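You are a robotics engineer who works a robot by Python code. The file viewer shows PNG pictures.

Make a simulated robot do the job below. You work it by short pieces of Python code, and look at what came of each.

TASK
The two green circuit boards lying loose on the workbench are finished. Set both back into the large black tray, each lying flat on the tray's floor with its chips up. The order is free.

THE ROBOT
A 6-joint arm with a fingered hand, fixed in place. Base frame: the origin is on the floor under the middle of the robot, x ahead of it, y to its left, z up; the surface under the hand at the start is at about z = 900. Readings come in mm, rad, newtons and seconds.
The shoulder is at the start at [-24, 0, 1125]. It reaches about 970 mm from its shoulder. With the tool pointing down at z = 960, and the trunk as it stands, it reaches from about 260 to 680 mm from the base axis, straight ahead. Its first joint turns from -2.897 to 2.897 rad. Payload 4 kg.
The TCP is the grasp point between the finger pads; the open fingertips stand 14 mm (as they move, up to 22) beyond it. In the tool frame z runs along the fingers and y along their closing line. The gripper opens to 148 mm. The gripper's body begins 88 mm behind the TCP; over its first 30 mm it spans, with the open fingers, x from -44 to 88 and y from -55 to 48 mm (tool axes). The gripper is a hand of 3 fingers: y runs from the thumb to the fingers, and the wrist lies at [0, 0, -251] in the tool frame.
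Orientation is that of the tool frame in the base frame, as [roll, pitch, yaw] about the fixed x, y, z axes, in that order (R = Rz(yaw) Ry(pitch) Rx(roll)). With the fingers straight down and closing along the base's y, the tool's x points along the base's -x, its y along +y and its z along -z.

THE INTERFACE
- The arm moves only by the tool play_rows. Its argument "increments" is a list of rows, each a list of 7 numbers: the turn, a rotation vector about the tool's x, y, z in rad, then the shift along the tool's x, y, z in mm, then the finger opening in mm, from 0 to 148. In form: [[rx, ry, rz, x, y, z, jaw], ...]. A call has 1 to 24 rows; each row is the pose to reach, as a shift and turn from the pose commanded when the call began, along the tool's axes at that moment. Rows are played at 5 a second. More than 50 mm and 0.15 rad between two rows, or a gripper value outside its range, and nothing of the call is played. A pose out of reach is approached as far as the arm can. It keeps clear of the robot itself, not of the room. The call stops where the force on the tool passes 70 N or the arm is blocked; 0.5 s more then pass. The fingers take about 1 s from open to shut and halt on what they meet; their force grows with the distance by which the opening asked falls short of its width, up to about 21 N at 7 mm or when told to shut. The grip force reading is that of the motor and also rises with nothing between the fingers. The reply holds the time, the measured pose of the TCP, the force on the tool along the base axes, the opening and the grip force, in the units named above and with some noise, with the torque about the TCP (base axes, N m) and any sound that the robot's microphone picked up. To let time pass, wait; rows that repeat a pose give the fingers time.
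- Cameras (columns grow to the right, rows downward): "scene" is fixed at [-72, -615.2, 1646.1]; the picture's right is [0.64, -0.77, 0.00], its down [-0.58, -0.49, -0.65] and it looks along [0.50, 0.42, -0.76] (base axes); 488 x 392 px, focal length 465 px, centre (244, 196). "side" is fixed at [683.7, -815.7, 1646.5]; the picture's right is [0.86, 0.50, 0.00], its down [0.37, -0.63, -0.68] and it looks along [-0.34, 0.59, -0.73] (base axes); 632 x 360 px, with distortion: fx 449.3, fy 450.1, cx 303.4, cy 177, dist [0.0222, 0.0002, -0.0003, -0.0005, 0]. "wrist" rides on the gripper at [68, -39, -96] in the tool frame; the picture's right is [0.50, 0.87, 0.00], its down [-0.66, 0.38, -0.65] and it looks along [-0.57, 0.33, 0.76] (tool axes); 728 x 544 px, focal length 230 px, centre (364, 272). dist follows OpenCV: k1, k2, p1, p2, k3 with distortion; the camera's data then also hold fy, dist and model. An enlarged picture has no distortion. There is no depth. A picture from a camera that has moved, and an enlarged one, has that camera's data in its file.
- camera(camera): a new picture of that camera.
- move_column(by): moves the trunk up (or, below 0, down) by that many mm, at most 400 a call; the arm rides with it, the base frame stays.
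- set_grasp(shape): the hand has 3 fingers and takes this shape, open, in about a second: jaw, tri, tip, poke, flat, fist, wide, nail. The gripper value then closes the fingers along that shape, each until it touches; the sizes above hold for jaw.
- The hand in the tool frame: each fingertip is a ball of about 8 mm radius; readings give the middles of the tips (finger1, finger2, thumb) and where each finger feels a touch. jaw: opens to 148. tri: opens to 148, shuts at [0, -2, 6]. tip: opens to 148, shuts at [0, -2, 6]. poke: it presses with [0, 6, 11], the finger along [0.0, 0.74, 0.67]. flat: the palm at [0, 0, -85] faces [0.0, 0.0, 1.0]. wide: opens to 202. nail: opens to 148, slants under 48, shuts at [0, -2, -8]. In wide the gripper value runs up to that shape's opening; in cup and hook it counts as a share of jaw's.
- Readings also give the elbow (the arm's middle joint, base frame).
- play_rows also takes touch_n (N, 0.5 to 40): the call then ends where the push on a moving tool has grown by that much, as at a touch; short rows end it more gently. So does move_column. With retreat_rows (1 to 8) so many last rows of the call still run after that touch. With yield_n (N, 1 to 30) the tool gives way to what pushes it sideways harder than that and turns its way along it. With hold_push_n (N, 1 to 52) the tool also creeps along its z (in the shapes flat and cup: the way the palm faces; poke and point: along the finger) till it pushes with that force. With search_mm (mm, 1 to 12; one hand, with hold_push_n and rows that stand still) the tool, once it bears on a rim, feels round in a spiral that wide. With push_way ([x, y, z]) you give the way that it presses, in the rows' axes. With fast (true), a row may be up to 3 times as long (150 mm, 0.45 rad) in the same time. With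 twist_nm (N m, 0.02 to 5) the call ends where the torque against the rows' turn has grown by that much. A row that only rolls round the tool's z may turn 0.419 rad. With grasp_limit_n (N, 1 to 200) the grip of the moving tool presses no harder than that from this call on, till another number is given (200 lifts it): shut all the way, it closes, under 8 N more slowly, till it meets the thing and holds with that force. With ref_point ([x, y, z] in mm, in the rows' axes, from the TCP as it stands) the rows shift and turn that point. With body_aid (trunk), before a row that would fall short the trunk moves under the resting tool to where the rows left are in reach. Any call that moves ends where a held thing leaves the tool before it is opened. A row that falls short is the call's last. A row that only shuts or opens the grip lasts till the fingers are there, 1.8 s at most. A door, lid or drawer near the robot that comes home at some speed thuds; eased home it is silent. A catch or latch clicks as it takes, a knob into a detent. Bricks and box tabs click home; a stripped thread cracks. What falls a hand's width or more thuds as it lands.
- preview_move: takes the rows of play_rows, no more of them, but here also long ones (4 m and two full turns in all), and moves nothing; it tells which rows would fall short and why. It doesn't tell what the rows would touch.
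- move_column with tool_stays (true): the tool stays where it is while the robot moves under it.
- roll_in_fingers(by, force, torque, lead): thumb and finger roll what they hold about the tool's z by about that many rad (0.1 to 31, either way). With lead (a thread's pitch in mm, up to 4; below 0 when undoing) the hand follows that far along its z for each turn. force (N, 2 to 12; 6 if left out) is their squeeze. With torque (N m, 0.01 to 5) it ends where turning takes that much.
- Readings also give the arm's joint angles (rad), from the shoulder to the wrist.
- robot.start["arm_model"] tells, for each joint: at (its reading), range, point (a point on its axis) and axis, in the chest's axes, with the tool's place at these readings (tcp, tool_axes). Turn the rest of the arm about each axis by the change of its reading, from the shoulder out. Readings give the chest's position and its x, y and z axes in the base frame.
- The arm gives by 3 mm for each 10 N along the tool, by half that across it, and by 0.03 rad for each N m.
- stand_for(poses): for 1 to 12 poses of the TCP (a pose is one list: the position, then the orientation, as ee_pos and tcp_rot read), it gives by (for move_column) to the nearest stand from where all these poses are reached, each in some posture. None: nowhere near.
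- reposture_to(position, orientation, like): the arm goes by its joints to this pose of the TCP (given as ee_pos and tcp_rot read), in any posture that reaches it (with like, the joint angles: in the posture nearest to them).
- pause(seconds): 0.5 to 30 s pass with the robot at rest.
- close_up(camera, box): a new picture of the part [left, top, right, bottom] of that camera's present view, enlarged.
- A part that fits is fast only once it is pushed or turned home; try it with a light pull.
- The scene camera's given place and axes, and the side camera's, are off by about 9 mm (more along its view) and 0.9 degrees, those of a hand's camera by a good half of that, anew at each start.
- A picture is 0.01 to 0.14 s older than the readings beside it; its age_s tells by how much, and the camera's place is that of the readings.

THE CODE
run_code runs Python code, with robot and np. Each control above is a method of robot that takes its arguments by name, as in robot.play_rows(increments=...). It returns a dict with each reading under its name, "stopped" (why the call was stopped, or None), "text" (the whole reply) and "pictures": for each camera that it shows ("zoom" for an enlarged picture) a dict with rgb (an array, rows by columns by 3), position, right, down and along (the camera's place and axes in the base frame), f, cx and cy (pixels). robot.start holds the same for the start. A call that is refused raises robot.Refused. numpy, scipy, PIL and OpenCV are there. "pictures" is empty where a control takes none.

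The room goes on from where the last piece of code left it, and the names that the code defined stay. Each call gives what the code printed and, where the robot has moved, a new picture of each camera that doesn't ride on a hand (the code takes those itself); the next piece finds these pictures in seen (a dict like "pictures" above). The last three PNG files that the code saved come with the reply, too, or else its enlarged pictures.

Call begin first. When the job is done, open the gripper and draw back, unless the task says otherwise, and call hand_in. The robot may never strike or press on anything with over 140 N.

Request:
begin()

```text
The code runs in /workdir/runs/start0.
time_s: 0.0
ee_pos: [451.7, -146.6, 1105.4]
tcp_rot: [-3.141, 0.0, -3.141]
force: [-0.4, -0.1, 0.7]
torque: [-0.01, 0.02, 0.0]
opening: 147.8
gripper_force: 0.1
shape: jaw
fingertips: [[70.5, 40.9, 5.8], [-70.9, 40.7, 6.0], [0.5, -81.6, 6.0]]
joint angles: [0.319, 0.234, 0.0, 1.634, 0.045, 1.148, -1.906]
elbow: [139.5, -39.6, 1463.1]
trunk travel left (down, up): [-275.0, 42.0]
chest position: [-53.8, 0.9, 1129.9]
chest axes: [[0.9912, -0.0004, -0.1322], [0.0004, 1.0, 0.0], [0.1322, -0.0001, 0.9912]]
at 0 s; pictures: scene, side
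```

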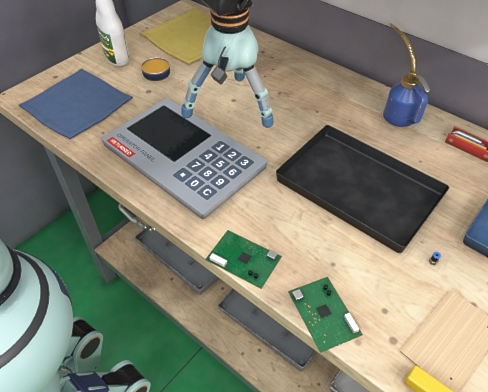

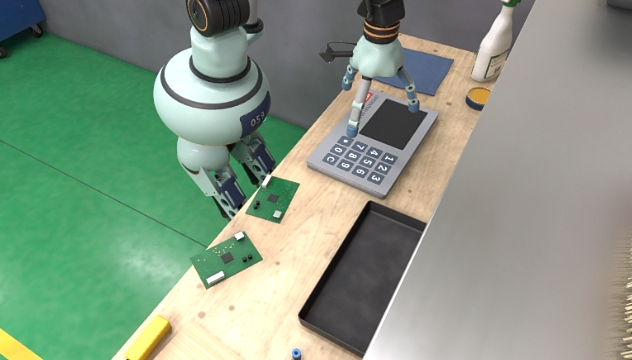

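```python
import numpy as np
from PIL import Image
print({k:v for k,v in robot.start.items() if k not in('pictures',)})
for k,p in robot.start['pictures'].items():
    print(k,{a:b for a,b in p.items() if a!='rgb'})
z1=robot.close_up(camera='scene',box=[190,210,380,370])
z2=robot.close_up(camera='side',box=[175,160,315,300])
w=robot.camera(camera='wrist')
print(z1['text'],z2['text'],w['text'])
for k in (z1,z2,w):
    for n,p in k['pictures'].items(): print(n,p['rgb'].shape,{a:b for a,b in p.items() if a!='rgb'})
Image.fromarray(z1['pictures']['zoom']['rgb']).save('a.png')
Image.fromarray(z2['pictures']['zoom']['rgb']).save('b.png')
Image.fromarray(w['pictures']['wrist']['rgb']).save('c.png')
```

```text
{'stopped': None, 'text': 'time_s: 0.0\nee_pos: [451.7, -146.6, 1105.4]\ntcp_rot: [-3.141, 0.0, -3.141]\nforce: [-0.4, -0.1, 0.7]\ntorque: [-0.01, 0.02, 0.0]\nopening: 147.8\ngripper_force: 0.1\nshape: jaw\nfingertips: [[70.5, 40.9, 5.8], [-70.9, 40.7, 6.0], [0.5, -81.6, 6.0]]\njoint angles: [0.319, 0.234, 0.0, 1.634, 0.045, 1.148, -1.906]\nelbow: [139.5, -39.6, 1463.1]\ntrunk travel left (down, up): [-275.0, 42.0]\nchest position: [-53.8, 0.9, 1129.9]\nchest axes: [[0.9912, -0.0004, -0.1322], [0.0004, 1.0, 0.0], [0.1322, -0.0001, 0.9912]]', 'time_s': 0.0, 'ee_pos': [451.7, -146.6, 1105.4], 'tcp_rot': [-3.141, 0.0, -3.141], 'force': [-0.4, -0.1, 0.7], 'torque': [-0.01, 0.02, 0.0], 'opening': 147.8, 'gripper_force': 0.1, 'shape': 'jaw', 'fingertips': [[70.5, 40.9, 5.8], [-70.9, 40.7, 6.0], [0.5, -81.6, 6.0]], 'joint angles': [0.319, 0.234, 0.0, 1.634, 0.045, 1.148, -1.906], 'elbow': [139.5, -39.6, 1463.1], 'trunk travel left (down, up)': [-275.0, 42.0], 'chest position': [-53.8, 0.9, 1129.9], 'chest axes': [[0.9912, -0.0004, -0.1322], [0.0004, 1.0, 0.0], [0.1322, -0.0001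, 0.9912]], 'arm_model': {'at': [0.31922, 0.23422, 0.0, 1.63328, 0.04573, 1.14808, -1.90573], 'range': [[-2.86234, 2.86234], [-1.46608, 2.05949], [0.0, 0.0], [0.03491, 2.56563], [-2.86234, 2.86234], [-2.00713, 2.00713], [-3.00197, 3.00197]], 'point': [[30.0, 0.0, -167.5], [30.0, 0.0, 0.0], [54.8, -8.2, 109.3], [147.6, -38.9, 355.4], [258.6, -75.5, 359.4], [472.0, -146.1, 290.7], [481.3, -146.1, 221.3]], 'axis': [[0.0, 0.0, -1.0], [0.3138, 0.9495, 0.0], [0.0, 0.0, 0.0], [0.3138, 0.9495, 0.0], [0.908, -0.3001, -0.2923], [0.3262, 0.9443, 0.0437], [0.1327, 0.0001, -0.9912]], 'slides': [False, False, False, False, False, False, False], 'tcp': [505.3, -146.1, 42.2], 'tool_axes': [[-0.9912, 0.0004, -0.1327], [0.0004, 1.0, 0.0001], [0.1327, 0.0001, -0.9912]]}}
scene {'position': array([ -72. , -615.2, 1646.1]), 'right': array([ 0.6425, -0.7663,  0.    ]), 'down': array([-0.5814, -0.4875, -0.6514]), 'along': array([ 0.4991,  0.4185, -0.7588]), 'f': 465.0, 'cx': 244.0, 'cy': 196.0, 'age_s': 0.021}
wrist {'position': array([ 384.3, -184.5, 1200.9]), 'right': array([-4.988e-01,  8.667e-01, -2.000e-04]), 'down': array([0.6553, 0.3774, 0.6543]), 'along': array([ 0.5672,  0.3263, -0.7562]), 'f': 229.8, 'cx': 364.0, 'cy': 272.0, 'age_s': 0.044}
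side {'position': array([ 683.7, -815.7, 1646.5]), 'right': array([0.8637, 0.504 , 0.    ]), 'down': array([ 0.3687, -0.6318, -0.6818]), 'along': array([-0.3436,  0.5888, -0.7316]), 'f': 449.3, 'cx': 303.4, 'cy': 177.0, 'fy': 450.1, 'dist': array([ 0.0222,  0.0002, -0.0003, -0.0005,  0.    ]), 'model': 'radial', 'age_s': 0.026}
2.45 times; it has an f, cx and cy of its own 2.56 times; it has an f, cx and cy of its own taken
zoom (392, 488, 3) {'position': array([ -72. , -615.2, 1646.1]), 'right': array([ 0.6425, -0.7663,  0.    ]), 'down': array([-0.5814, -0.4875, -0.6514]), 'along': array([ 0.4991,  0.4185, -0.7588]), 'f': 1139.1, 'cx': 143.6, 'cy': -34.3, 'age_s': 0.021}
zoom (357, 632, 3) {'position': array([ 683.7, -815.7, 1646.5]), 'right': array([0.8637, 0.504 , 0.    ]), 'down': array([ 0.3687, -0.6318, -0.6818]), 'along': array([-0.3436,  0.5888, -0.7316]), 'f': 1150.8, 'cx': 465.1, 'cy': 43.3, 'age_s': 0.026}
wrist (544, 728, 3) {'position': array([ 384.3, -184.5, 1200.9]), 'right': array([-4.988e-01,  8.667e-01, -2.000e-04]), 'down': array([0.6553, 0.3774, 0.6543]), 'along': array([ 0.5672,  0.3263, -0.7562]), 'f': 229.8, 'cx': 364.0, 'cy': 272.0, 'age_s': 0.044}
at 0 s; pictures: a.png, b.png, c.png
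```

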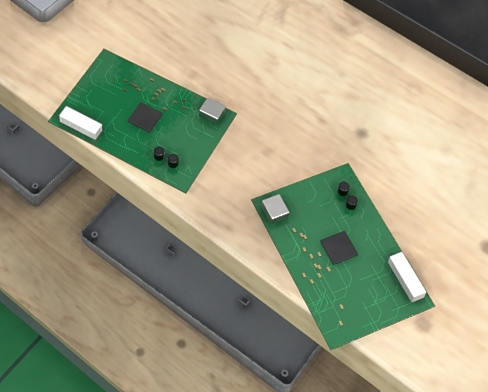

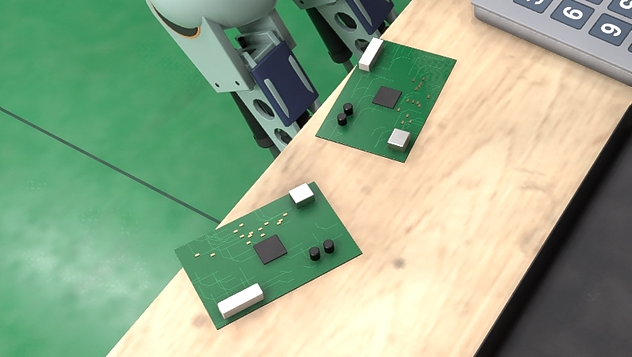

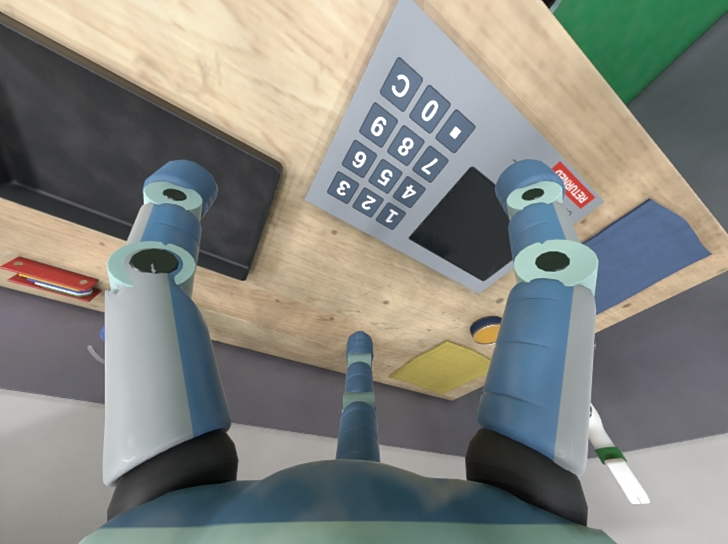

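```python
import cv2
from scipy.spatial.transform import Rotation as Rot
np.set_printoptions(precision=2,suppress=True)
def ray(p,u,v):
    if 'dist' in p:
        K=np.array([[p['f'],0,p['cx']],[0,p.get('fy',p['f']),p['cy']],[0,0,1]])
        x,y=cv2.undistortPoints(np.array([[[u,v]]],float),K,np.array(p['dist']))[0,0]
    else:
        x=(u-p['cx'])/p['f'];y=(v-p['cy'])/p['f']
    d=np.array(p['along'])+x*np.array(p['right'])+y*np.array(p['down'])
    return np.array(p['position'],float),d/np.linalg.norm(d)
def onz(p,u,v,z):
    o,d=ray(p,u,v);return o+d*(z-o[2])/d[2]
def tri(*obs):
    A=np.zeros((3,3));b=np.zeros(3);rs=[]
    for p,u,v in obs:
        o,d=ray(p,u,v);M=np.eye(3)-np.outer(d,d);A+=M;b+=M@o;rs.append((o,M))
    x=np.linalg.solve(A,b)
    return x,[round(float(np.linalg.norm(M@(x-o))),1) for o,M in rs]
def proj(p,X):
    d=np.array(X,float)-p['position'];z=d@p['along']
    return np.array([p['cx']+p['f']*(d@p['right'])/z,p['cy']+p['f']*(d@p['down'])/z])
A=z1['pictures']['zoom'];B=z2['pictures']['zoom']
b1=[((104,49),(457,59)),((237,113),(405,162)),((186,192),(315,135)),((48,121),(372,40))]
b2=[((251,200),(315,181)),((349,163),(363,253)),((435,306),(218,329)),((331,349),(174,250))]
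for b in (b1,b2):
    P=[]
    for a,c in b:
        x,e=tri((A,*a),(B,*c));P.append(x);print(x,e,onz(A,*a,902),onz(B,*c,902))
    print([np.linalg.norm(P[i]-P[i-1]) for i in range(4)])
S=robot.start['pictures']['scene'];D=robot.start['pictures']['side']
for a,c in [((277,171),(369,202)),((402,246),(298,318))]:
    print(tri((S,*a),(D,*c)))
for a in [(277,171),(402,246),(449,186),(327,125)]: print(onz(S,*a,925))
z3=robot.close_up(camera='scene',box=[265,110,465,270])
z4=robot.close_up(camera='side',box=[270,185,450,360])
Image.fromarray(z3['pictures']['zoom']['rgb']).save('a.png')
Image.fromarray(z4['pictures']['zoom']['rgb']).save('b.png')
```

```text
[ 333.7  -231.78  894.01] [1.4, 1.4] [ 328.68 -237.36  902.  ] [ 337.38 -236.27  902.  ]
[ 354.45 -351.64  893.82] [2.4, 2.4] [ 348.67 -356.91  902.  ] [ 358.13 -354.    902.  ]
[ 274.37 -364.66  892.95] [2.0, 2.0] [ 269.39 -369.63  902.  ] [ 279.33 -367.9   902.  ]
[ 253.97 -244.78  890.19] [0.8, 0.8] [ 249.23 -249.7   902.  ] [ 260.73 -254.67  902.  ]
[np.float64(80.87407990430299), np.float64(121.64726434014592), np.float64(81.12942188206495), np.float64(121.63492064987378)]
[ 301.12 -404.16  892.03] [3.3, 3.3] [ 294.8  -410.19  902.  ] [ 306.37 -406.03  902.  ]
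[ 373.1  -442.71  894.49] [3.6, 3.6] [ 367.01 -447.98  902.  ] [ 376.59 -442.55  902.  ]
[ 316.83 -549.8   892.72] [4.9, 4.9] [ 310.25 -555.24  902.  ] [ 322.12 -548.16  902.  ]
[ 245.   -512.36  891.73] [3.9, 3.9] [ 239.31 -517.51  902.  ] [ 251.46 -512.49  902.  ]
[np.float64(121.89181506279822), np.float64(81.69345850664956), np.float64(120.98866025393603), np.float64(81.00459618715524)]
(array([ 499.54, -228.36,  927.22]), [0.8, 0.8])
(array([ 500.55, -521.69,  922.25]), [1.2, 1.2])
[ 501.82 -226.32  925.  ]
[ 497.76 -523.24  925.  ]
[ 697.57 -526.95  925.  ]
[ 696.36 -225.68  925.  ]
at 0 s; pictures: a.png, b.png
```

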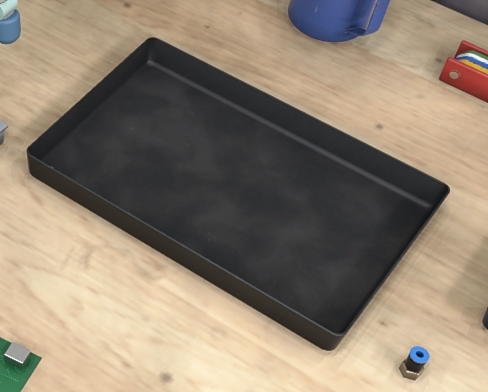

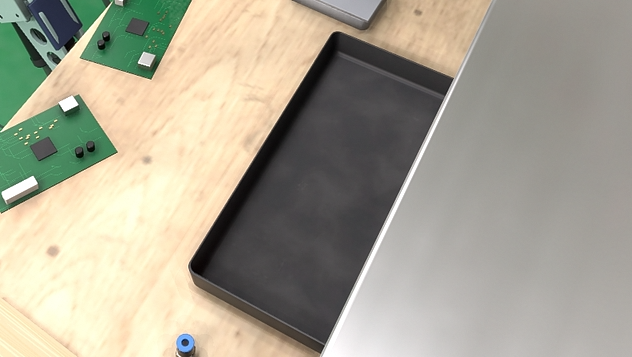

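```python
cur=dict(robot.start)
def Rof(r): return Rot.from_euler('xyz',r['tcp_rot']).as_matrix()
def Rdown(yaw_deg):
    # yaw=0: tool y along base +y
    return Rot.from_euler('z',yaw_deg,degrees=True).as_matrix()@np.diag([-1.,1,-1])
def eul(R): return list(Rot.from_matrix(R).as_euler('xyz'))
def show(r):
    print('t',r['time_s'],'pos',r['ee_pos'],'rot',r['tcp_rot'],'F',r['force'],'T',r['torque'],'open',r['opening'],'gf',r['gripper_force'],'stop',r['stopped'])
    ex=[l for l in r['text'].split('\n') if not l.startswith(('time_s','ee_pos','tcp_rot','force','torque','opening','gripper_force','shape','elbow','chest','trunk'))]
    print('   ',' | '.join(ex))
jaw=148.
def rows_to(pos,R=None,j=None,step=30,astep=0.1,n=None):
    p0=np.array(cur['ee_pos']);R0=Rof(cur)
    if R is None:R=R0
    if j is None:j=jaw
    d=R0.T@(np.array(pos,float)-p0);rv=Rot.from_matrix(R0.T@R).as_rotvec()
    if n is None:n=max(1,int(np.ceil(max(np.linalg.norm(d)/step,np.linalg.norm(rv)/astep))))
    return [[*map(float,rv*k/n),*map(float,d*k/n),float(j)] for k in range(1,n+1)]
def play(rows,quiet=False,**kw):
    global cur,jaw
    r=robot.play_rows(increments=rows,**kw);cur=r;jaw=rows[-1][6]
    if not quiet:show(r)
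    return r
def goto(pos,R=None,j=None,step=30,astep=0.1,quiet=False,**kw):
    if R is None:R=Rof(cur)
    while True:
        rows=rows_to(pos,R,j,step,astep)
        r=play(rows[:24],quiet=quiet,**kw)
        if len(rows)<=24 or r['stopped']:return r
for P in [(550,-295,920),(550,-440,920),(590,-440,920),(600,-450,980),(300,-300,910),(310,-480,910)]:
    print(P,[robot.stand_for(poses=[[*P,*eul(Rdown(y))]])['text'] for y in (0,-90)])
print(robot.preview_move(increments=rows_to((330,-400,1080),Rdown(0)))['text'])
for u,v in [(533,0),(365,360)]:
    print([onz(D,u,v,z) for z in (900,1200,1400,1500)])
```

```text
(550, -295, 920) ['by: 0.0', 'by: 0.0']
(550, -440, 920) ['by: None', 'by: None']
(590, -440, 920) ['by: None', 'by: None']
(600, -450, 980) ['by: None', 'by: None']
(300, -300, 910) ['by: 0.0', 'by: 0.0']
(310, -480, 910) ['by: 0.0', 'by: 0.0']
every row is in reach
fingertips at the last pose, as now bent (base frame): [[259.0, -358.0, 1073.0], [401.0, -358.0, 1073.0], [330.0, -481.0, 1073.0]]
[array([604.23, 931.37, 900.  ]), array([ 636.17,  229.26, 1200.  ]), array([ 657.46, -238.81, 1400.  ]), array([ 668.1 , -472.84, 1500.  ])]
[array([ 627.28, -518.14,  900.  ]), array([ 649.96, -637.72, 1200.  ]), array([ 665.07, -717.44, 1400.  ]), array([ 672.63, -757.3 , 1500.  ])]
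at 0 s; pictures: scene, side
```

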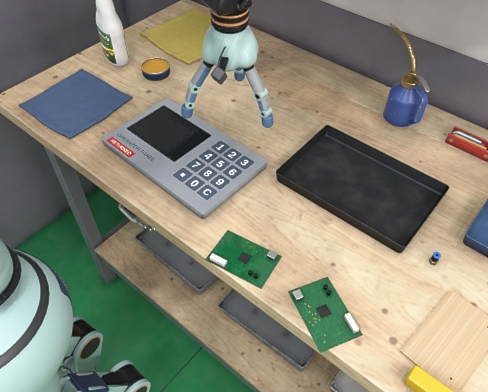

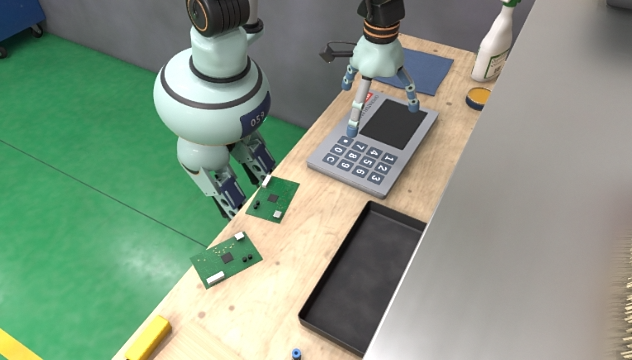

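```python
for z in (912,960):
  for x in (520,540,560,580,600,620):
    print(z,x,[robot.stand_for(poses=[[x,y,z,*eul(Rdown(0))]])['text'][4:] for y in (-260,-300,-340,-380,-400,-420,-440)])
r=goto((330,-330,1080),Rdown(0))
w=robot.camera(camera='wrist');Image.fromarray(w['pictures']['wrist']['rgb']).save('c.png')
```

```text
912 520 ['0.0', '0.0', '0.0', '0.0', '0.0', 'None', 'None']
912 540 ['0.0', '0.0', '0.0', '0.0', 'None', 'None', 'None']
912 560 ['0.0', '0.0', '0.0', 'None', 'None', 'None', 'None']
912 580 ['0.0', '0.0', 'None', 'None', 'None', 'None', 'None']
912 600 ['0.0', 'None', 'None', 'None', 'None', 'None', 'None']
912 620 ['None', 'None', 'None', 'None', 'None', 'None', 'None']
960 520 ['0.0', '0.0', '0.0', '0.0', '0.0', 'None', 'None']
960 540 ['0.0', '0.0', '0.0', '0.0', 'None', 'None', 'None']
960 560 ['0.0', '0.0', '0.0', 'None', 'None', 'None', 'None']
960 580 ['0.0', '0.0', 'None', 'None', 'None', 'None', 'None']
960 600 ['0.0', 'None', 'None', 'None', 'None', 'None', 'None']
960 620 ['None', 'None', 'None', 'None', 'None', 'None', 'None']
t 2.2 pos [330.6, -332.6, 1078.2] rot [-3.141, 0.002, 3.14] F [-0.8, -0.1, -0.3] T [0.01, 0.01, 0.02] open 147.8 gf 0.0 stop None
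    fingertips: [[70.5, 40.9, 5.8], [-70.9, 40.7, 6.0], [0.5, -81.6, 6.0]] | joint angles: [0.799, 0.258, 0.0, 1.724, 0.11, 1.068, -2.417] | joints allow a turn about the tool's z of: [5.411, -0.524]
at 2 s; pictures: scene, side, c.png
```

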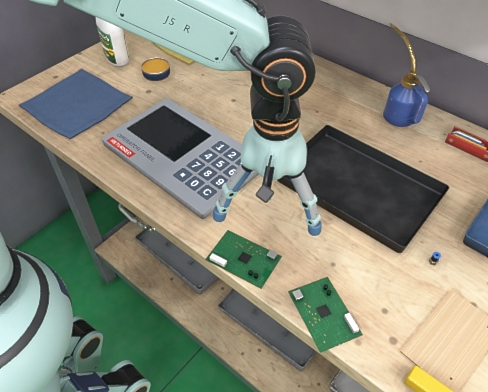

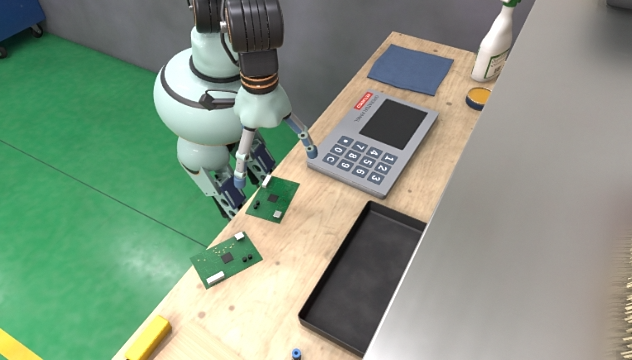

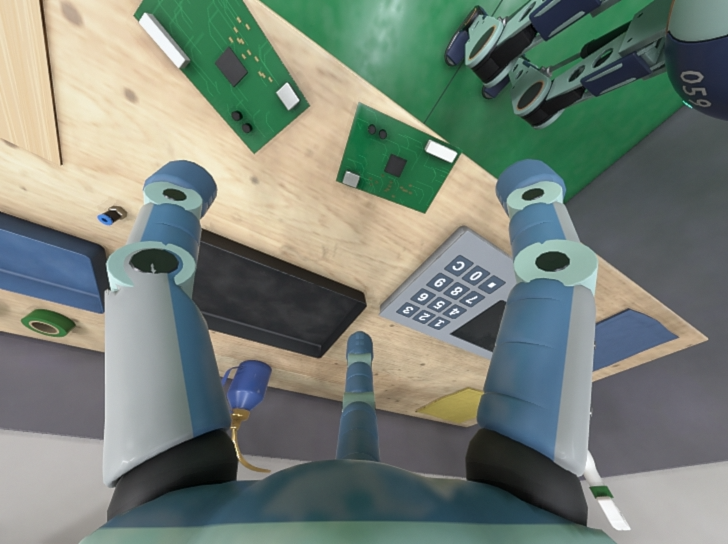

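```python
def wz(X,half=110,name=None):
    w=robot.camera(camera='wrist')['pictures']['wrist']
    u,v=proj(w,X)
    hw=half;hh=half*544/728
    u=min(max(u,hw),728-hw);v=min(max(v,hh),544-hh)
    z=robot.close_up(camera='wrist',box=[int(u-hw),int(v-hh),int(u+hw),int(v+hh)])['pictures']['zoom']
    if name:Image.fromarray(z['rgb']).save(name)
    return z
V={}
V['1a']=wz((303,-298,900),80,'a.png')
r=goto((300,-320,990),Rdown(0))
V['1b']=wz((303,-298,900),120,'b.png')
r=goto((300,-495,990),Rdown(0))
V['2b']=wz((309,-477,900),120,'c.png')
for k,p in V.items(): print(k,p['rgb'].shape,{a:b for a,b in p.items() if a!='rgb'})
```

```text
t 3.4 pos [301.3, -316.3, 991.4] rot [-3.141, 0.002, -3.141] F [-0.4, 0.0, -0.8] T [-0.02, 0.04, 0.01] open 147.8 gf 0.1 stop None
    fingertips: [[70.5, 40.9, 5.8], [-70.9, 40.7, 6.0], [0.5, -81.6, 6.0]] | joint angles: [0.801, 0.3, 0.0, 1.95, 0.134, 0.803, -2.461] | joints allow a turn about the tool's z of: [5.411, -0.524]
t 5.1 pos [297.4, -495.8, 989.6] rot [3.139, 0.0, -3.141] F [0.1, -0.4, 0.9] T [-0.01, 0.01, 0.01] open 147.8 gf 0.1 stop None
    fingertips: [[70.5, 40.9, 5.8], [-70.9, 40.7, 6.0], [0.5, -81.6, 6.0]] | joint angles: [1.021, 0.646, 0.0, 1.386, 0.133, 1.047, -2.655] | joints allow a turn about the tool's z of: [5.585, -0.349]
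1a (544, 728, 3) {'position': array([ 263.6, -369.7, 1174.8]), 'right': array([-0.5 ,  0.87, -0.  ]), 'down': array([0.65, 0.38, 0.66]), 'along': array([ 0.57,  0.33, -0.76]), 'f': 1041.9, 'cx': 191.7, 'cy': 797.9, 'age_s': 0.026}
1b (544, 728, 3) {'position': array([ 233.2, -354.7, 1088.8]), 'right': array([-0.5 ,  0.87, -0.  ]), 'down': array([0.66, 0.38, 0.65]), 'along': array([ 0.57,  0.33, -0.76]), 'f': 694.6, 'cx': 315.6, 'cy': 468.4, 'age_s': 0.018}
2b (544, 728, 3) {'position': array([ 230.4, -534. , 1086.6]), 'right': array([-0.5 ,  0.87,  0.  ]), 'down': array([0.66, 0.38, 0.65]), 'along': array([ 0.57,  0.33, -0.76]), 'f': 697.1, 'cx': 333.7, 'cy': 440.4, 'age_s': 0.033}
at 5 s; pictures: scene, side, a.png, b.png, c.png
```

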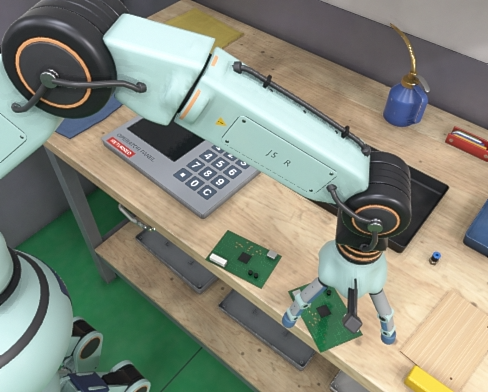

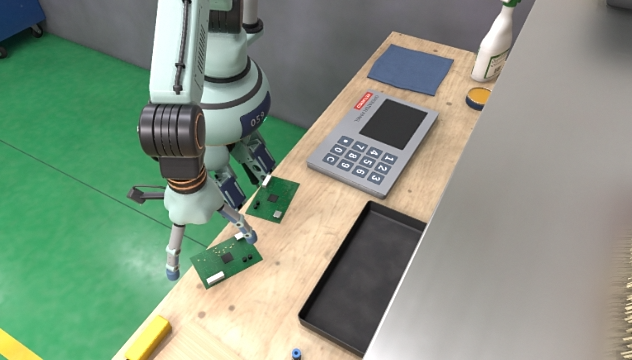

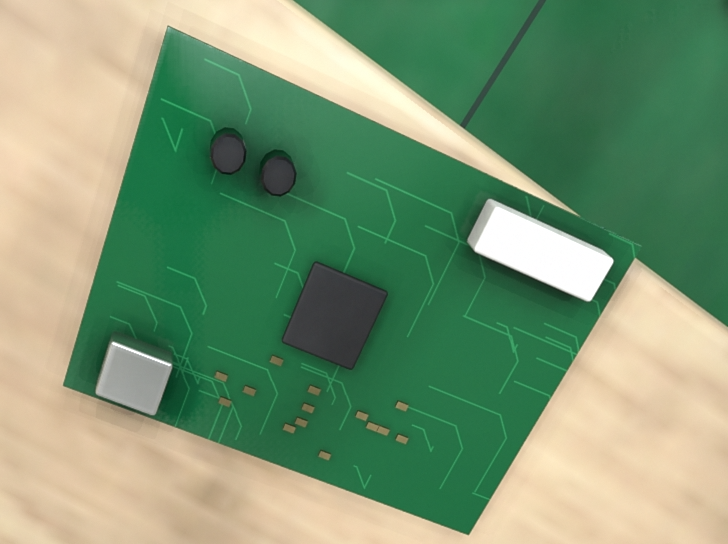

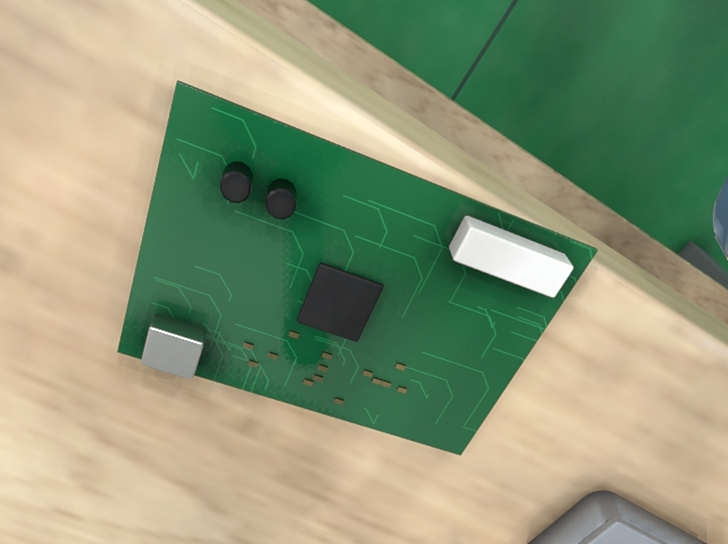

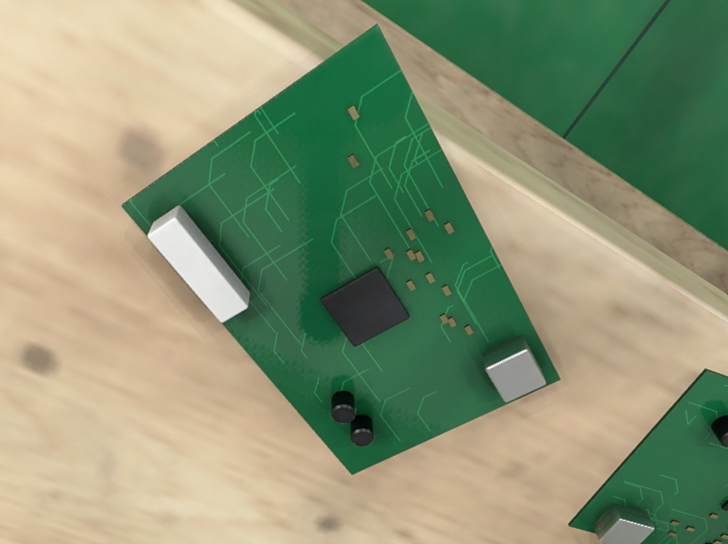

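```python
a,b,c=V['1a'],V['1b'],V['2b']
print('corner near/right',tri((a,168,26),(b,178,81),(c,706,369)))
print('corner far/right',tri((a,64,385),(b,118,352),(c,570,524)))
print('corner far/left',tri((a,469,534),(b,461,455)))
print('corner near/left',tri((a,641,245),(b,597,249)))
for nm,p,pts in [('1a',a,[(168,26),(64,385),(469,534),(641,245)]),('1b',b,[(178,81),(118,352),(461,455),(597,249)]),('2b',c,[(378,24),(560,379),(352,474),(122,206)])]:
  for z in (896,902):
    P=[onz(p,*q,z) for q in pts];print(nm,z,np.array(P)[:,:2].round(1).tolist(),np.array([np.linalg.norm(P[i]-P[i-1]) for i in range(4)]))
r=goto((250,-420,1000),Rdown(0))
r=goto((260,-530,950),Rdown(0))
V['2c']=wz((309,-477,900),150,'a.png')
V['2d']=wz((330,-430,900),50,'b.png')
```

```text
corner near/right (array([ 283.69, -363.75,  900.5 ]), [0.9, 0.4, 0.8])
corner far/right (array([ 362.46, -350.62,  900.96]), [1.0, 0.7, 1.5])
corner far/left (array([ 344.54, -230.83,  898.19]), [0.1, 0.1])
corner near/left (array([ 264.98, -242.35,  894.47]), [0.1, 0.1])
1a 896 [[284.9, -363.4], [365.3, -350.1], [345.2, -229.8], [265.1, -243.2]] [121.86  81.46 121.91  81.25]
1a 902 [[284.5, -363.5], [363.1, -350.5], [343.4, -232.8], [265.0, -245.9]] [119.24  79.7  119.29  79.5 ]
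1b 896 [[284.8, -364.4], [366.5, -351.0], [345.8, -229.3], [264.7, -243.1]] [122.95  82.8  123.45  82.3 ]
1b 902 [[283.2, -364.1], [362.4, -351.1], [342.3, -233.2], [263.7, -246.6]] [119.13  80.23 119.61  79.74]
2b 896 [[254.1, -507.7], [311.5, -398.8], [384.2, -436.8], [327.5, -545.9]] [ 82.75 123.02  81.99 123.  ]
2b 902 [[253.4, -508.5], [308.9, -403.1], [379.3, -439.8], [324.5, -545.5]] [ 80.14 119.15  79.4  119.13]
t 6.2 pos [250.8, -420.4, 1001.6] rot [-3.138, 0.001, -3.14] F [0.1, 0.3, 0.3] T [0.02, 0.02, -0.02] open 147.8 gf 0.1 stop None
    fingertips: [[70.5, 40.9, 5.8], [-70.9, 40.7, 6.0], [0.5, -81.6, 6.0]] | joint angles: [1.023, 0.414, 0.0, 1.766, 0.147, 0.895, -2.679] | joints allow a turn about the tool's z of: [5.585, -0.349]
t 7.8 pos [260.3, -528.7, 948.2] rot [3.138, 0.0, -3.141] F [-0.3, 0.1, 0.3] T [-0.01, 0.02, 0.02] open 147.8 gf 0.0 stop None
    fingertips: [[70.5, 40.9, 5.8], [-70.9, 40.7, 6.0], [0.5, -81.6, 6.0]] | joint angles: [1.096, 0.731, 0.0, 1.372, 0.143, 0.983, -2.742] | joints allow a turn about the tool's z of: [5.76, -0.175]
at 8 s; pictures: scene, side, a.png, b.png
```

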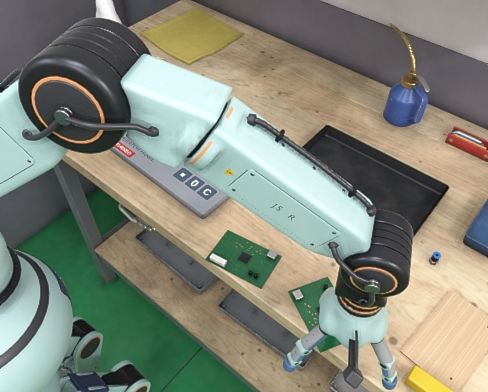

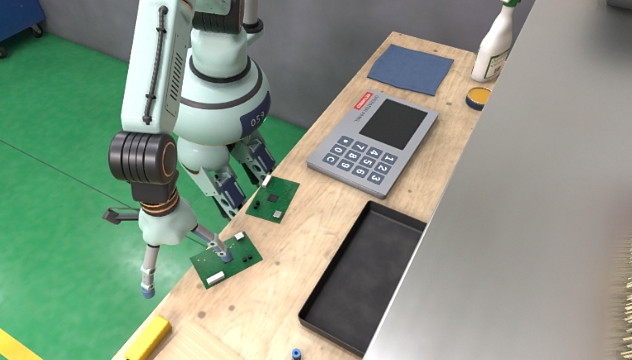

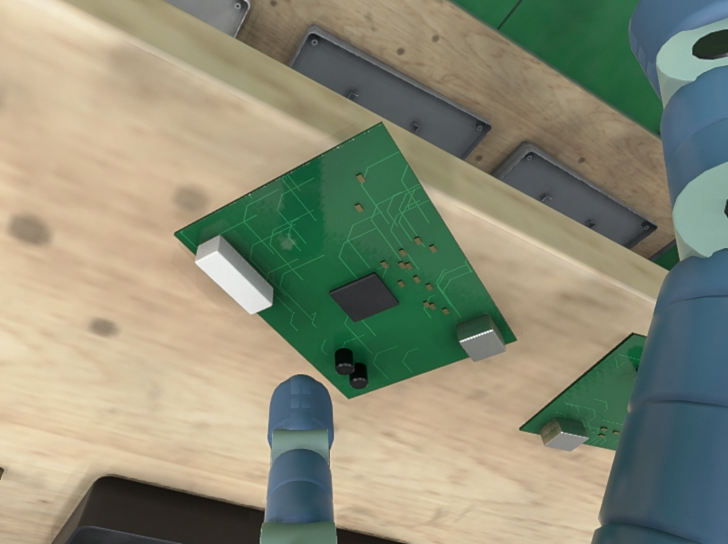

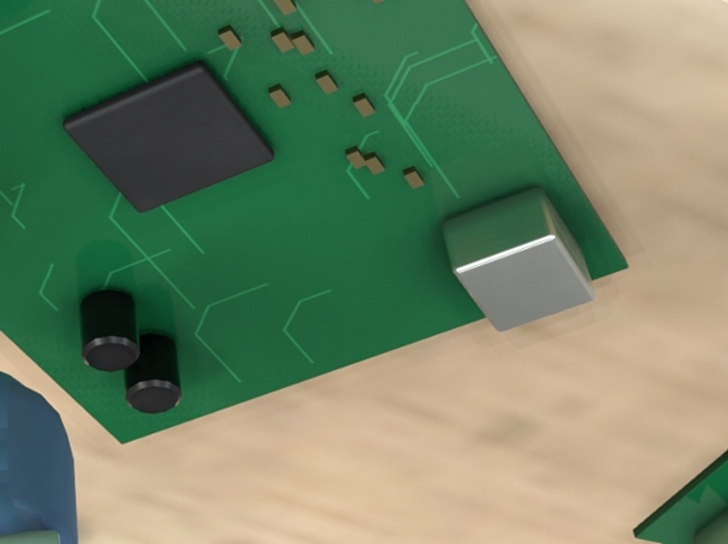

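```python
c,d,e=V['2b'],V['2c'],V['2d']
print('conn top')
for p,q in zip([(149,235),(176,221),(249,306),(222,322)],[(196,260),(218,251),(273,305),(252,313)]): print(tri((c,*p),(d,*q)))
print('socket top')
for p,q in zip([(485,372),(528,349),(546,384),(505,403)],[(455,271),(553,237),(595,298),(499,331)]): print(tri((c,*p),(e,*q)))
print('corners')
for p,q in zip([(378,24),(560,379),(352,474),(122,206)],[(382,122),(517,340),(349,398),(174,234)]): print(tri((c,*p),(d,*q)))
r=goto((260,-530,1000),Rdown(0),quiet=True)
r=goto((330,-380,1010),Rdown(-80.5))
r=robot.set_grasp(shape='nail');cur=r;show(r)
ims=[]
for j in (90,48,25,10):
    r=play([[0,0,0,0,0,0,j]]*2)
    ims.append(robot.camera(camera='wrist')['pictures']['wrist']['rgb'])
Image.fromarray(np.vstack([np.hstack(ims[:2]),np.hstack(ims[2:])])).save('a.png')
p=np.array(cur['ee_pos'])+[0,0,20]
for nm,cam,fn in (('scene',S,'b.png'),('side',D,'c.png')):
    u,v=proj(cam,p);z=robot.close_up(camera=nm,box=[int(u-45),int(v-40),int(u+45),int(v+30)])['pictures']['zoom'];Image.fromarray(z['rgb']).save(fn)
```

```text
conn top
(array([ 324.54, -536.11,  909.66]), [0.1, 0.1])
(array([ 317.47, -531.27,  909.22]), [0.2, 0.2])
(array([ 329.59, -504.08,  911.66]), [0.0, 0.0])
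(array([ 339.03, -508.2 ,  910.16]), [0.2, 0.2])
socket top
(array([ 315.48, -429.69,  908.71]), [0.3, 0.3])
(array([ 301.54, -425.55,  911.16]), [0.1, 0.1])
(array([ 309.01, -411.51,  910.37]), [0.0, 0.0])
(array([ 321.38, -417.36,  909.94]), [0.2, 0.2])
corners
(array([ 253.41, -508.38,  901.44]), [0.1, 0.1])
(array([ 308.96, -402.8 ,  901.72]), [0.1, 0.1])
(array([ 379.89, -439.26,  901.17]), [0.2, 0.2])
(array([ 324.57, -545.47,  901.66]), [0.1, 0.1])
t 12.0 pos [328.9, -381.5, 1009.3] rot [-3.135, -0.003, 1.738] F [-0.1, 0.4, -0.6] T [0.03, 0.0, -0.03] open 147.8 gf 0.1 stop None
    fingertips: [[70.5, 40.9, 5.8], [-70.9, 40.7, 6.0], [0.5, -81.6, 6.0]] | joint angles: [0.852, 0.429, 0.0, 1.679, 0.119, 0.955, -1.082] | joints allow a turn about the tool's z of: [4.014, -1.92]
t 12.9 pos [328.9, -381.8, 1009.2] rot [-3.137, -0.003, 1.739] F [0.3, 0.1, -0.1] T [0.02, 0.01, 0.01] open 147.8 gf 0.0 stop None
    fingertips: [[70.5, 40.9, 5.8], [-70.9, 40.7, 6.0], [0.5, -81.6, 6.0]] | joint angles: [0.852, 0.429, 0.0, 1.677, 0.12, 0.955, -1.086]
t 14.8 pos [328.9, -381.8, 1009.2] rot [-3.137, -0.003, 1.739] F [0.9, -0.4, 0.6] T [-0.01, -0.04, 0.0] open 89.4 gf 0.1 stop None
    mean force: [-0.06, -0.13, -0.01] | fingertips: [[45.0, 26.3, 5.9], [-45.4, 25.7, 5.4], [0.5, -53.0, 5.4]] | joint angles: [0.852, 0.429, 0.0, 1.677, 0.12, 0.955, -1.086] | joints allow a turn about the tool's z of: [4.014, -1.92]
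t 16.5 pos [328.9, -381.7, 1009.2] rot [-3.137, -0.003, 1.739] F [-0.6, -0.4, -0.4] T [-0.02, 0.02, -0.02] open 48.2 gf 0.0 stop None
    mean force: [-0.11, -0.11, -0.05] | fingertips: [[27.9, 16.1, -9.0], [-28.2, 16.6, -8.2], [0.4, -32.3, -8.6]] | joint angles: [0.852, 0.429, 0.0, 1.677, 0.12, 0.955, -1.086] | joints allow a turn about the tool's z of: [4.014, -1.92]
t 18.0 pos [328.9, -381.8, 1009.2] rot [-3.137, -0.003, 1.739] F [-0.1, -0.1, -0.2] T [-0.02, -0.01, -0.01] open 23.7 gf 0.0 stop None
    mean force: [-0.1, -0.07, 0.08] | fingertips: [[17.0, 9.4, -8.4], [-17.1, 9.9, -8.1], [-0.2, -20.1, -7.8]] | joint angles: [0.852, 0.429, 0.0, 1.677, 0.12, 0.955, -1.086] | joints allow a turn about the tool's z of: [4.014, -1.92]
t 19.6 pos [328.9, -381.8, 1009.2] rot [-3.137, -0.003, 1.739] F [0.4, -0.3, -0.4] T [-0.01, -0.02, 0.0] open 10.0 gf 0.1 stop None
    mean force: [-0.03, 0.02, 0.03] | fingertips: [[10.8, 6.0, -8.4], [-11.4, 7.2, -8.2], [0.2, -12.8, -8.4]] | joint angles: [0.852, 0.429, 0.0, 1.677, 0.12, 0.955, -1.086] | joints allow a turn about the tool's z of: [4.014, -1.92]
at 20 s; pictures: scene, side, a.png, b.png, c.png
```

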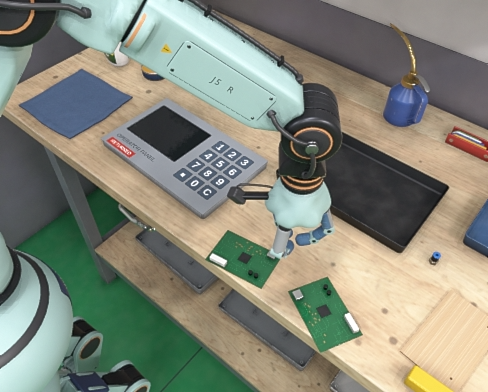

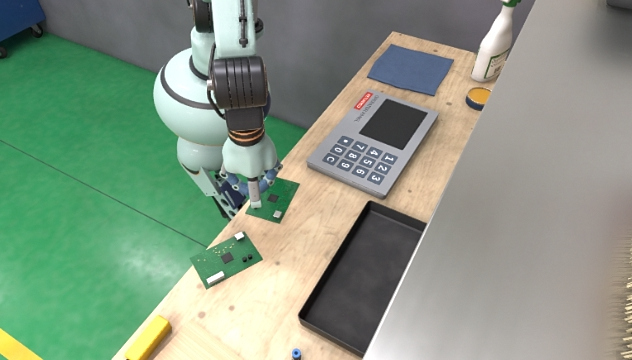

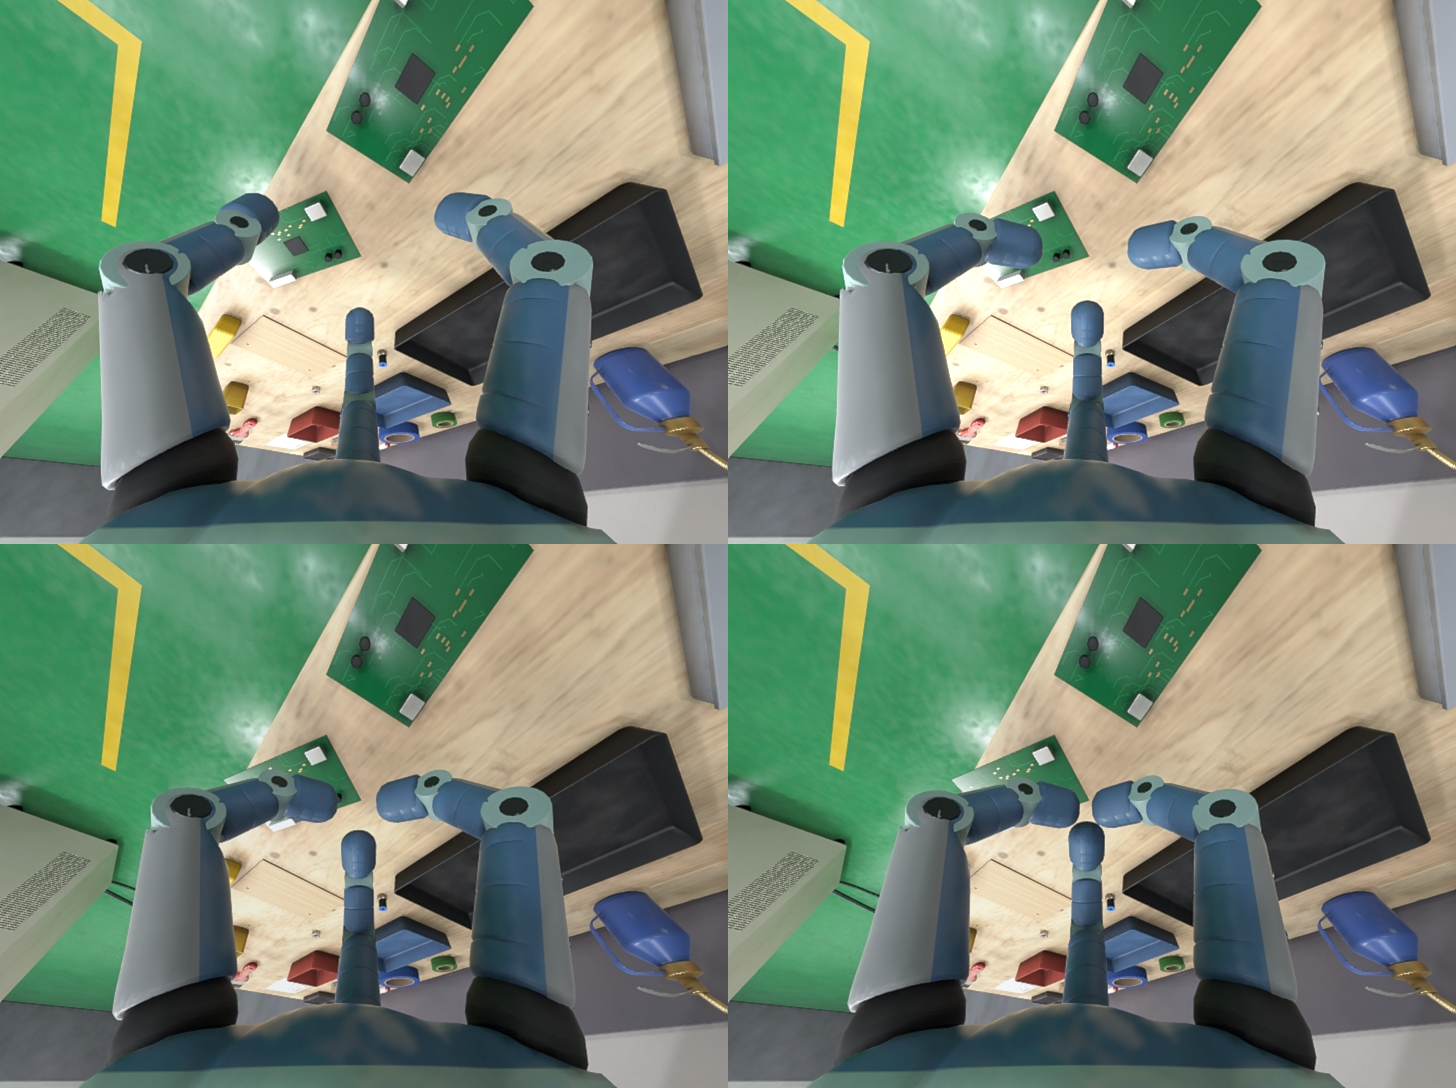

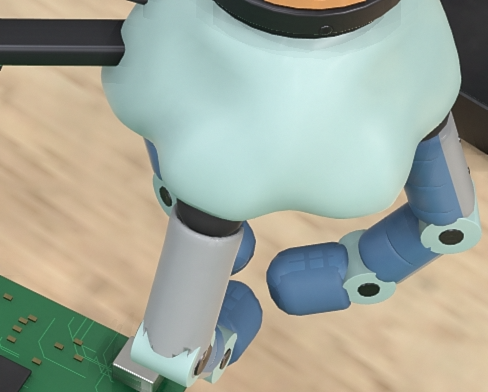

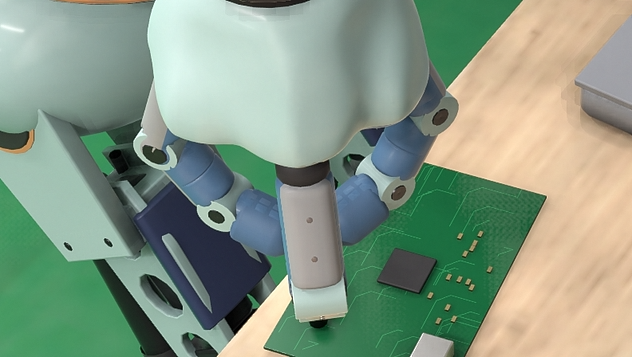

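```python
ims=[]
for sh in ('tip','jaw'):
    r=robot.set_grasp(shape=sh);cur=r
    for j in (35,15):
        r=play([[0,0,0,0,0,0,j]]*2)
        ims.append(robot.camera(camera='wrist')['pictures']['wrist']['rgb'])
Image.fromarray(np.vstack([np.hstack(ims[:2]),np.hstack(ims[2:])])).save('a.png')
p=np.array(cur['ee_pos'])+[0,0,20]
for nm,cam,fn in (('scene',S,'b.png'),('side',D,'c.png')):
    u,v=proj(cam,p);z=robot.close_up(camera=nm,box=[int(u-45),int(v-40),int(u+45),int(v+30)])['pictures']['zoom'];Image.fromarray(z['rgb']).save(fn)
```

```text
t 23.2 pos [329.0, -381.8, 1009.2] rot [-3.137, -0.003, 1.739] F [1.0, -0.3, 0.5] T [-0.02, -0.03, -0.02] open 35.2 gf 0.0 stop None
    mean force: [0.05, -0.07, -0.14] | fingertips: [[18.6, 11.3, 4.2], [-17.8, 10.4, 3.6], [-0.4, -25.4, 5.2]] | joint angles: [0.852, 0.429, 0.0, 1.677, 0.12, 0.955, -1.086] | joints allow a turn about the tool's z of: [4.014, -1.92]
t 24.6 pos [328.9, -381.8, 1009.2] rot [-3.137, -0.003, 1.739] F [0.5, -0.1, -0.5] T [0.02, 0.03, -0.02] open 14.2 gf 0.1 stop None
    mean force: [0.11, -0.02, -0.11] | fingertips: [[13.5, 7.9, 6.4], [-13.0, 8.1, 5.7], [-0.2, -14.7, 6.1]] | joint angles: [0.852, 0.429, 0.0, 1.677, 0.12, 0.955, -1.086] | joints allow a turn about the tool's z of: [4.014, -1.92]
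t 28.3 pos [328.9, -381.8, 1009.2] rot [-3.137, -0.003, 1.739] F [-0.1, 0.2, -0.2] T [0.02, -0.02, -0.02] open 34.2 gf 0.1 stop None
    mean force: [-0.09, 0.1, 0.0] | fingertips: [[21.1, 11.5, 4.5], [-21.3, 12.3, 5.3], [0.6, -25.5, 6.1]] | joint angles: [0.852, 0.429, 0.0, 1.677, 0.12, 0.955, -1.086] | joints allow a turn about the tool's z of: [4.014, -1.92]
t 29.6 pos [328.9, -381.8, 1009.2] rot [-3.137, -0.003, 1.739] F [0.2, 0.1, -0.3] T [-0.01, 0.0, -0.04] open 14.7 gf 0.1 stop None
    mean force: [0.11, -0.04, -0.11] | fingertips: [[12.9, 7.2, 5.9], [-14.5, 8.1, 5.8], [-0.2, -14.8, 5.5]] | joint angles: [0.852, 0.429, 0.0, 1.677, 0.12, 0.955, -1.086] | joints allow a turn about the tool's z of: [4.014, -1.92]
at 30 s; pictures: scene, side, a.png, b.png, c.png
```

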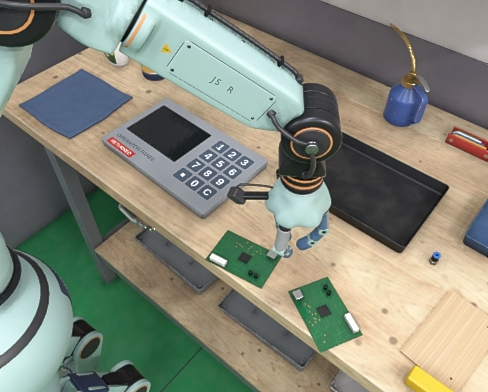

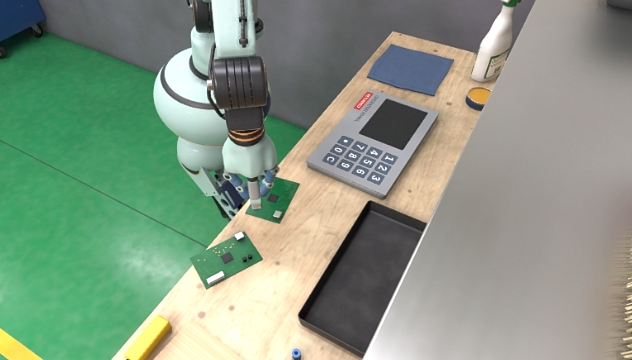

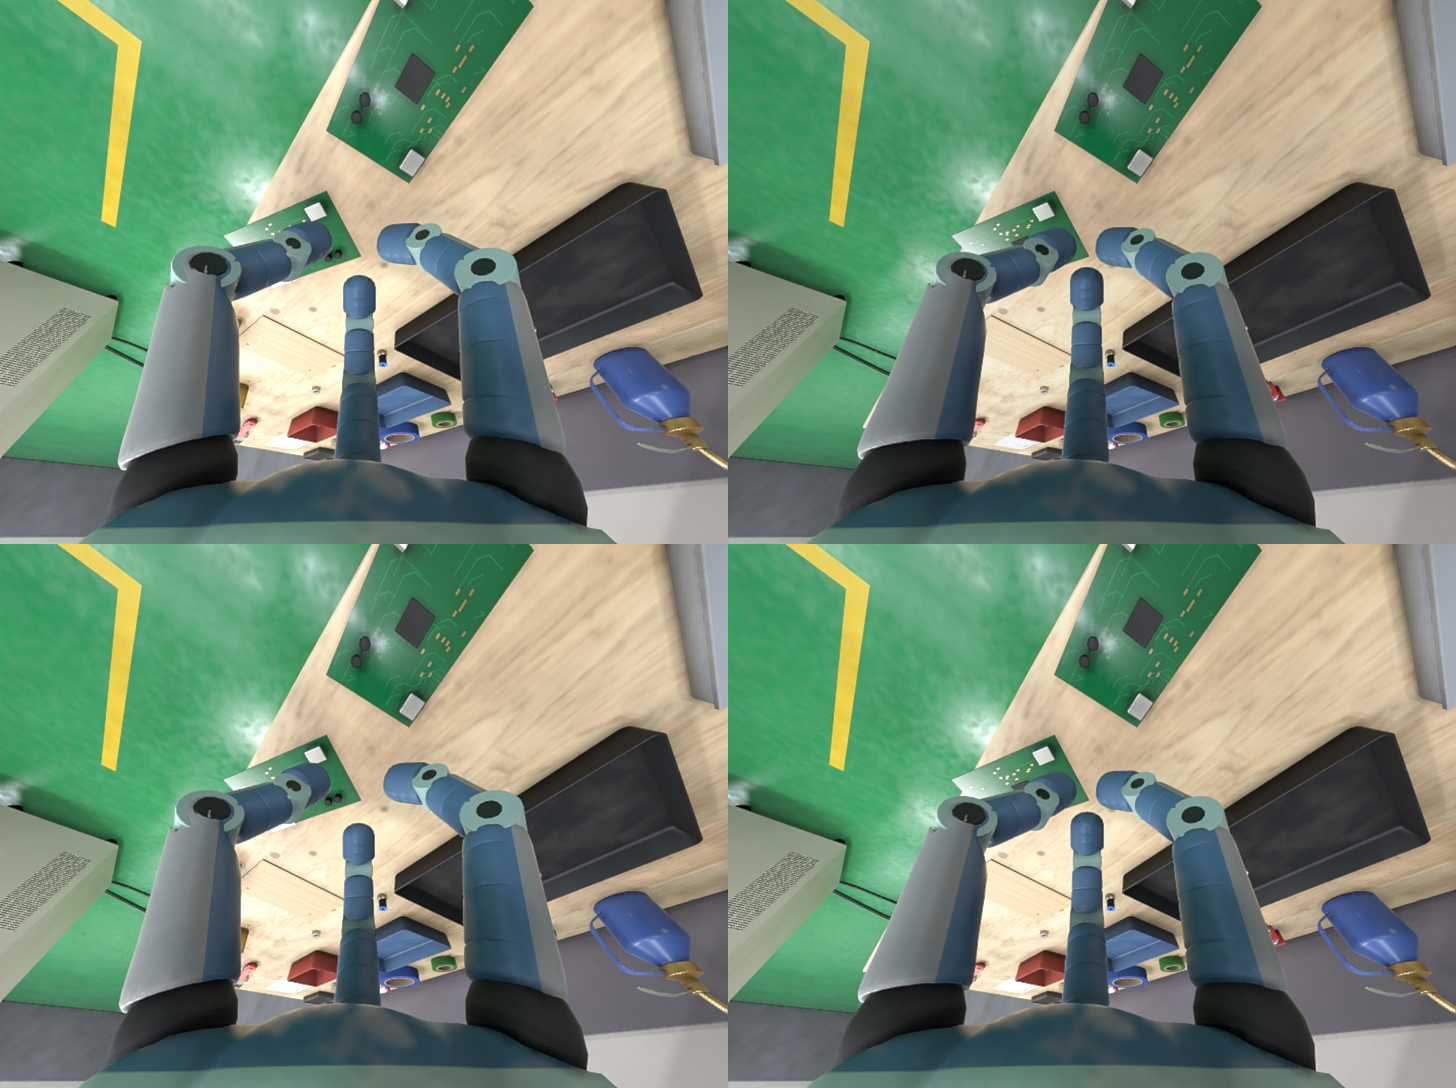

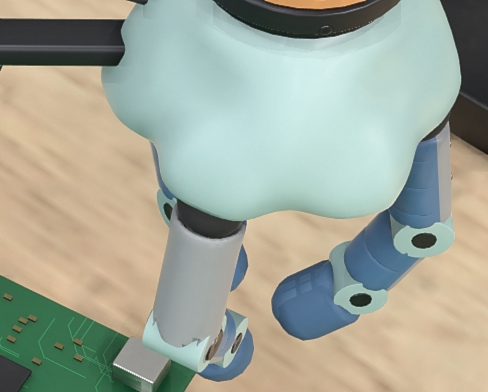

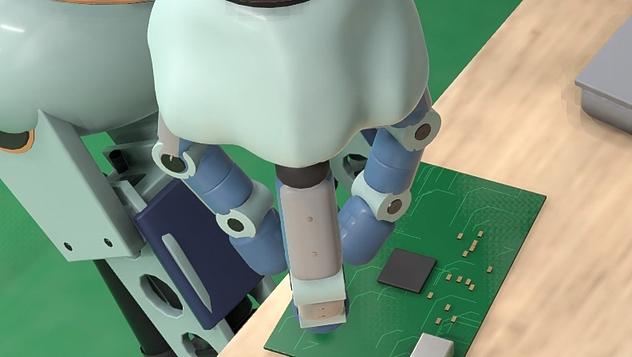

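```python
r=play([[0,0,0,0,0,0,148]]*2,quiet=True)
r=goto((300,-290,975),Rdown(-170))
V['1e']=wz((313,-298,900),130,'a.png');V['1e']['r']=cur
r=goto((300,-290,975),Rdown(-80.5))
V['1f']=wz((313,-298,900),130,'b.png');V['1f']['r']=cur
```

```text
t 34.9 pos [301.0, -289.4, 976.6] rot [3.136, 0.005, 0.174] F [-0.7, -0.4, 0.6] T [0.0, -0.03, -0.01] open 146.5 gf 0.1 stop None
    fingertips: [[70.7, 40.3, 5.7], [-70.8, 41.7, 5.8], [-0.1, -81.9, 6.1]] | joint angles: [0.749, 0.29, 0.0, 2.019, 0.124, 0.738, 0.559] | joints allow a turn about the tool's z of: [2.443, -3.491]
t 38.5 pos [299.4, -289.7, 973.4] rot [3.139, -0.007, 1.733] F [0.6, 0.2, 0.1] T [0.01, 0.0, -0.03] open 146.5 gf 0.0 stop None
    fingertips: [[70.7, 40.3, 5.7], [-70.8, 41.7, 5.8], [-0.1, -81.9, 6.1]] | joint angles: [0.757, 0.291, 0.0, 2.026, 0.143, 0.735, -1.023] | joints allow a turn about the tool's z of: [4.014, -1.92]
at 38 s; pictures: scene, side, a.png, b.png
```

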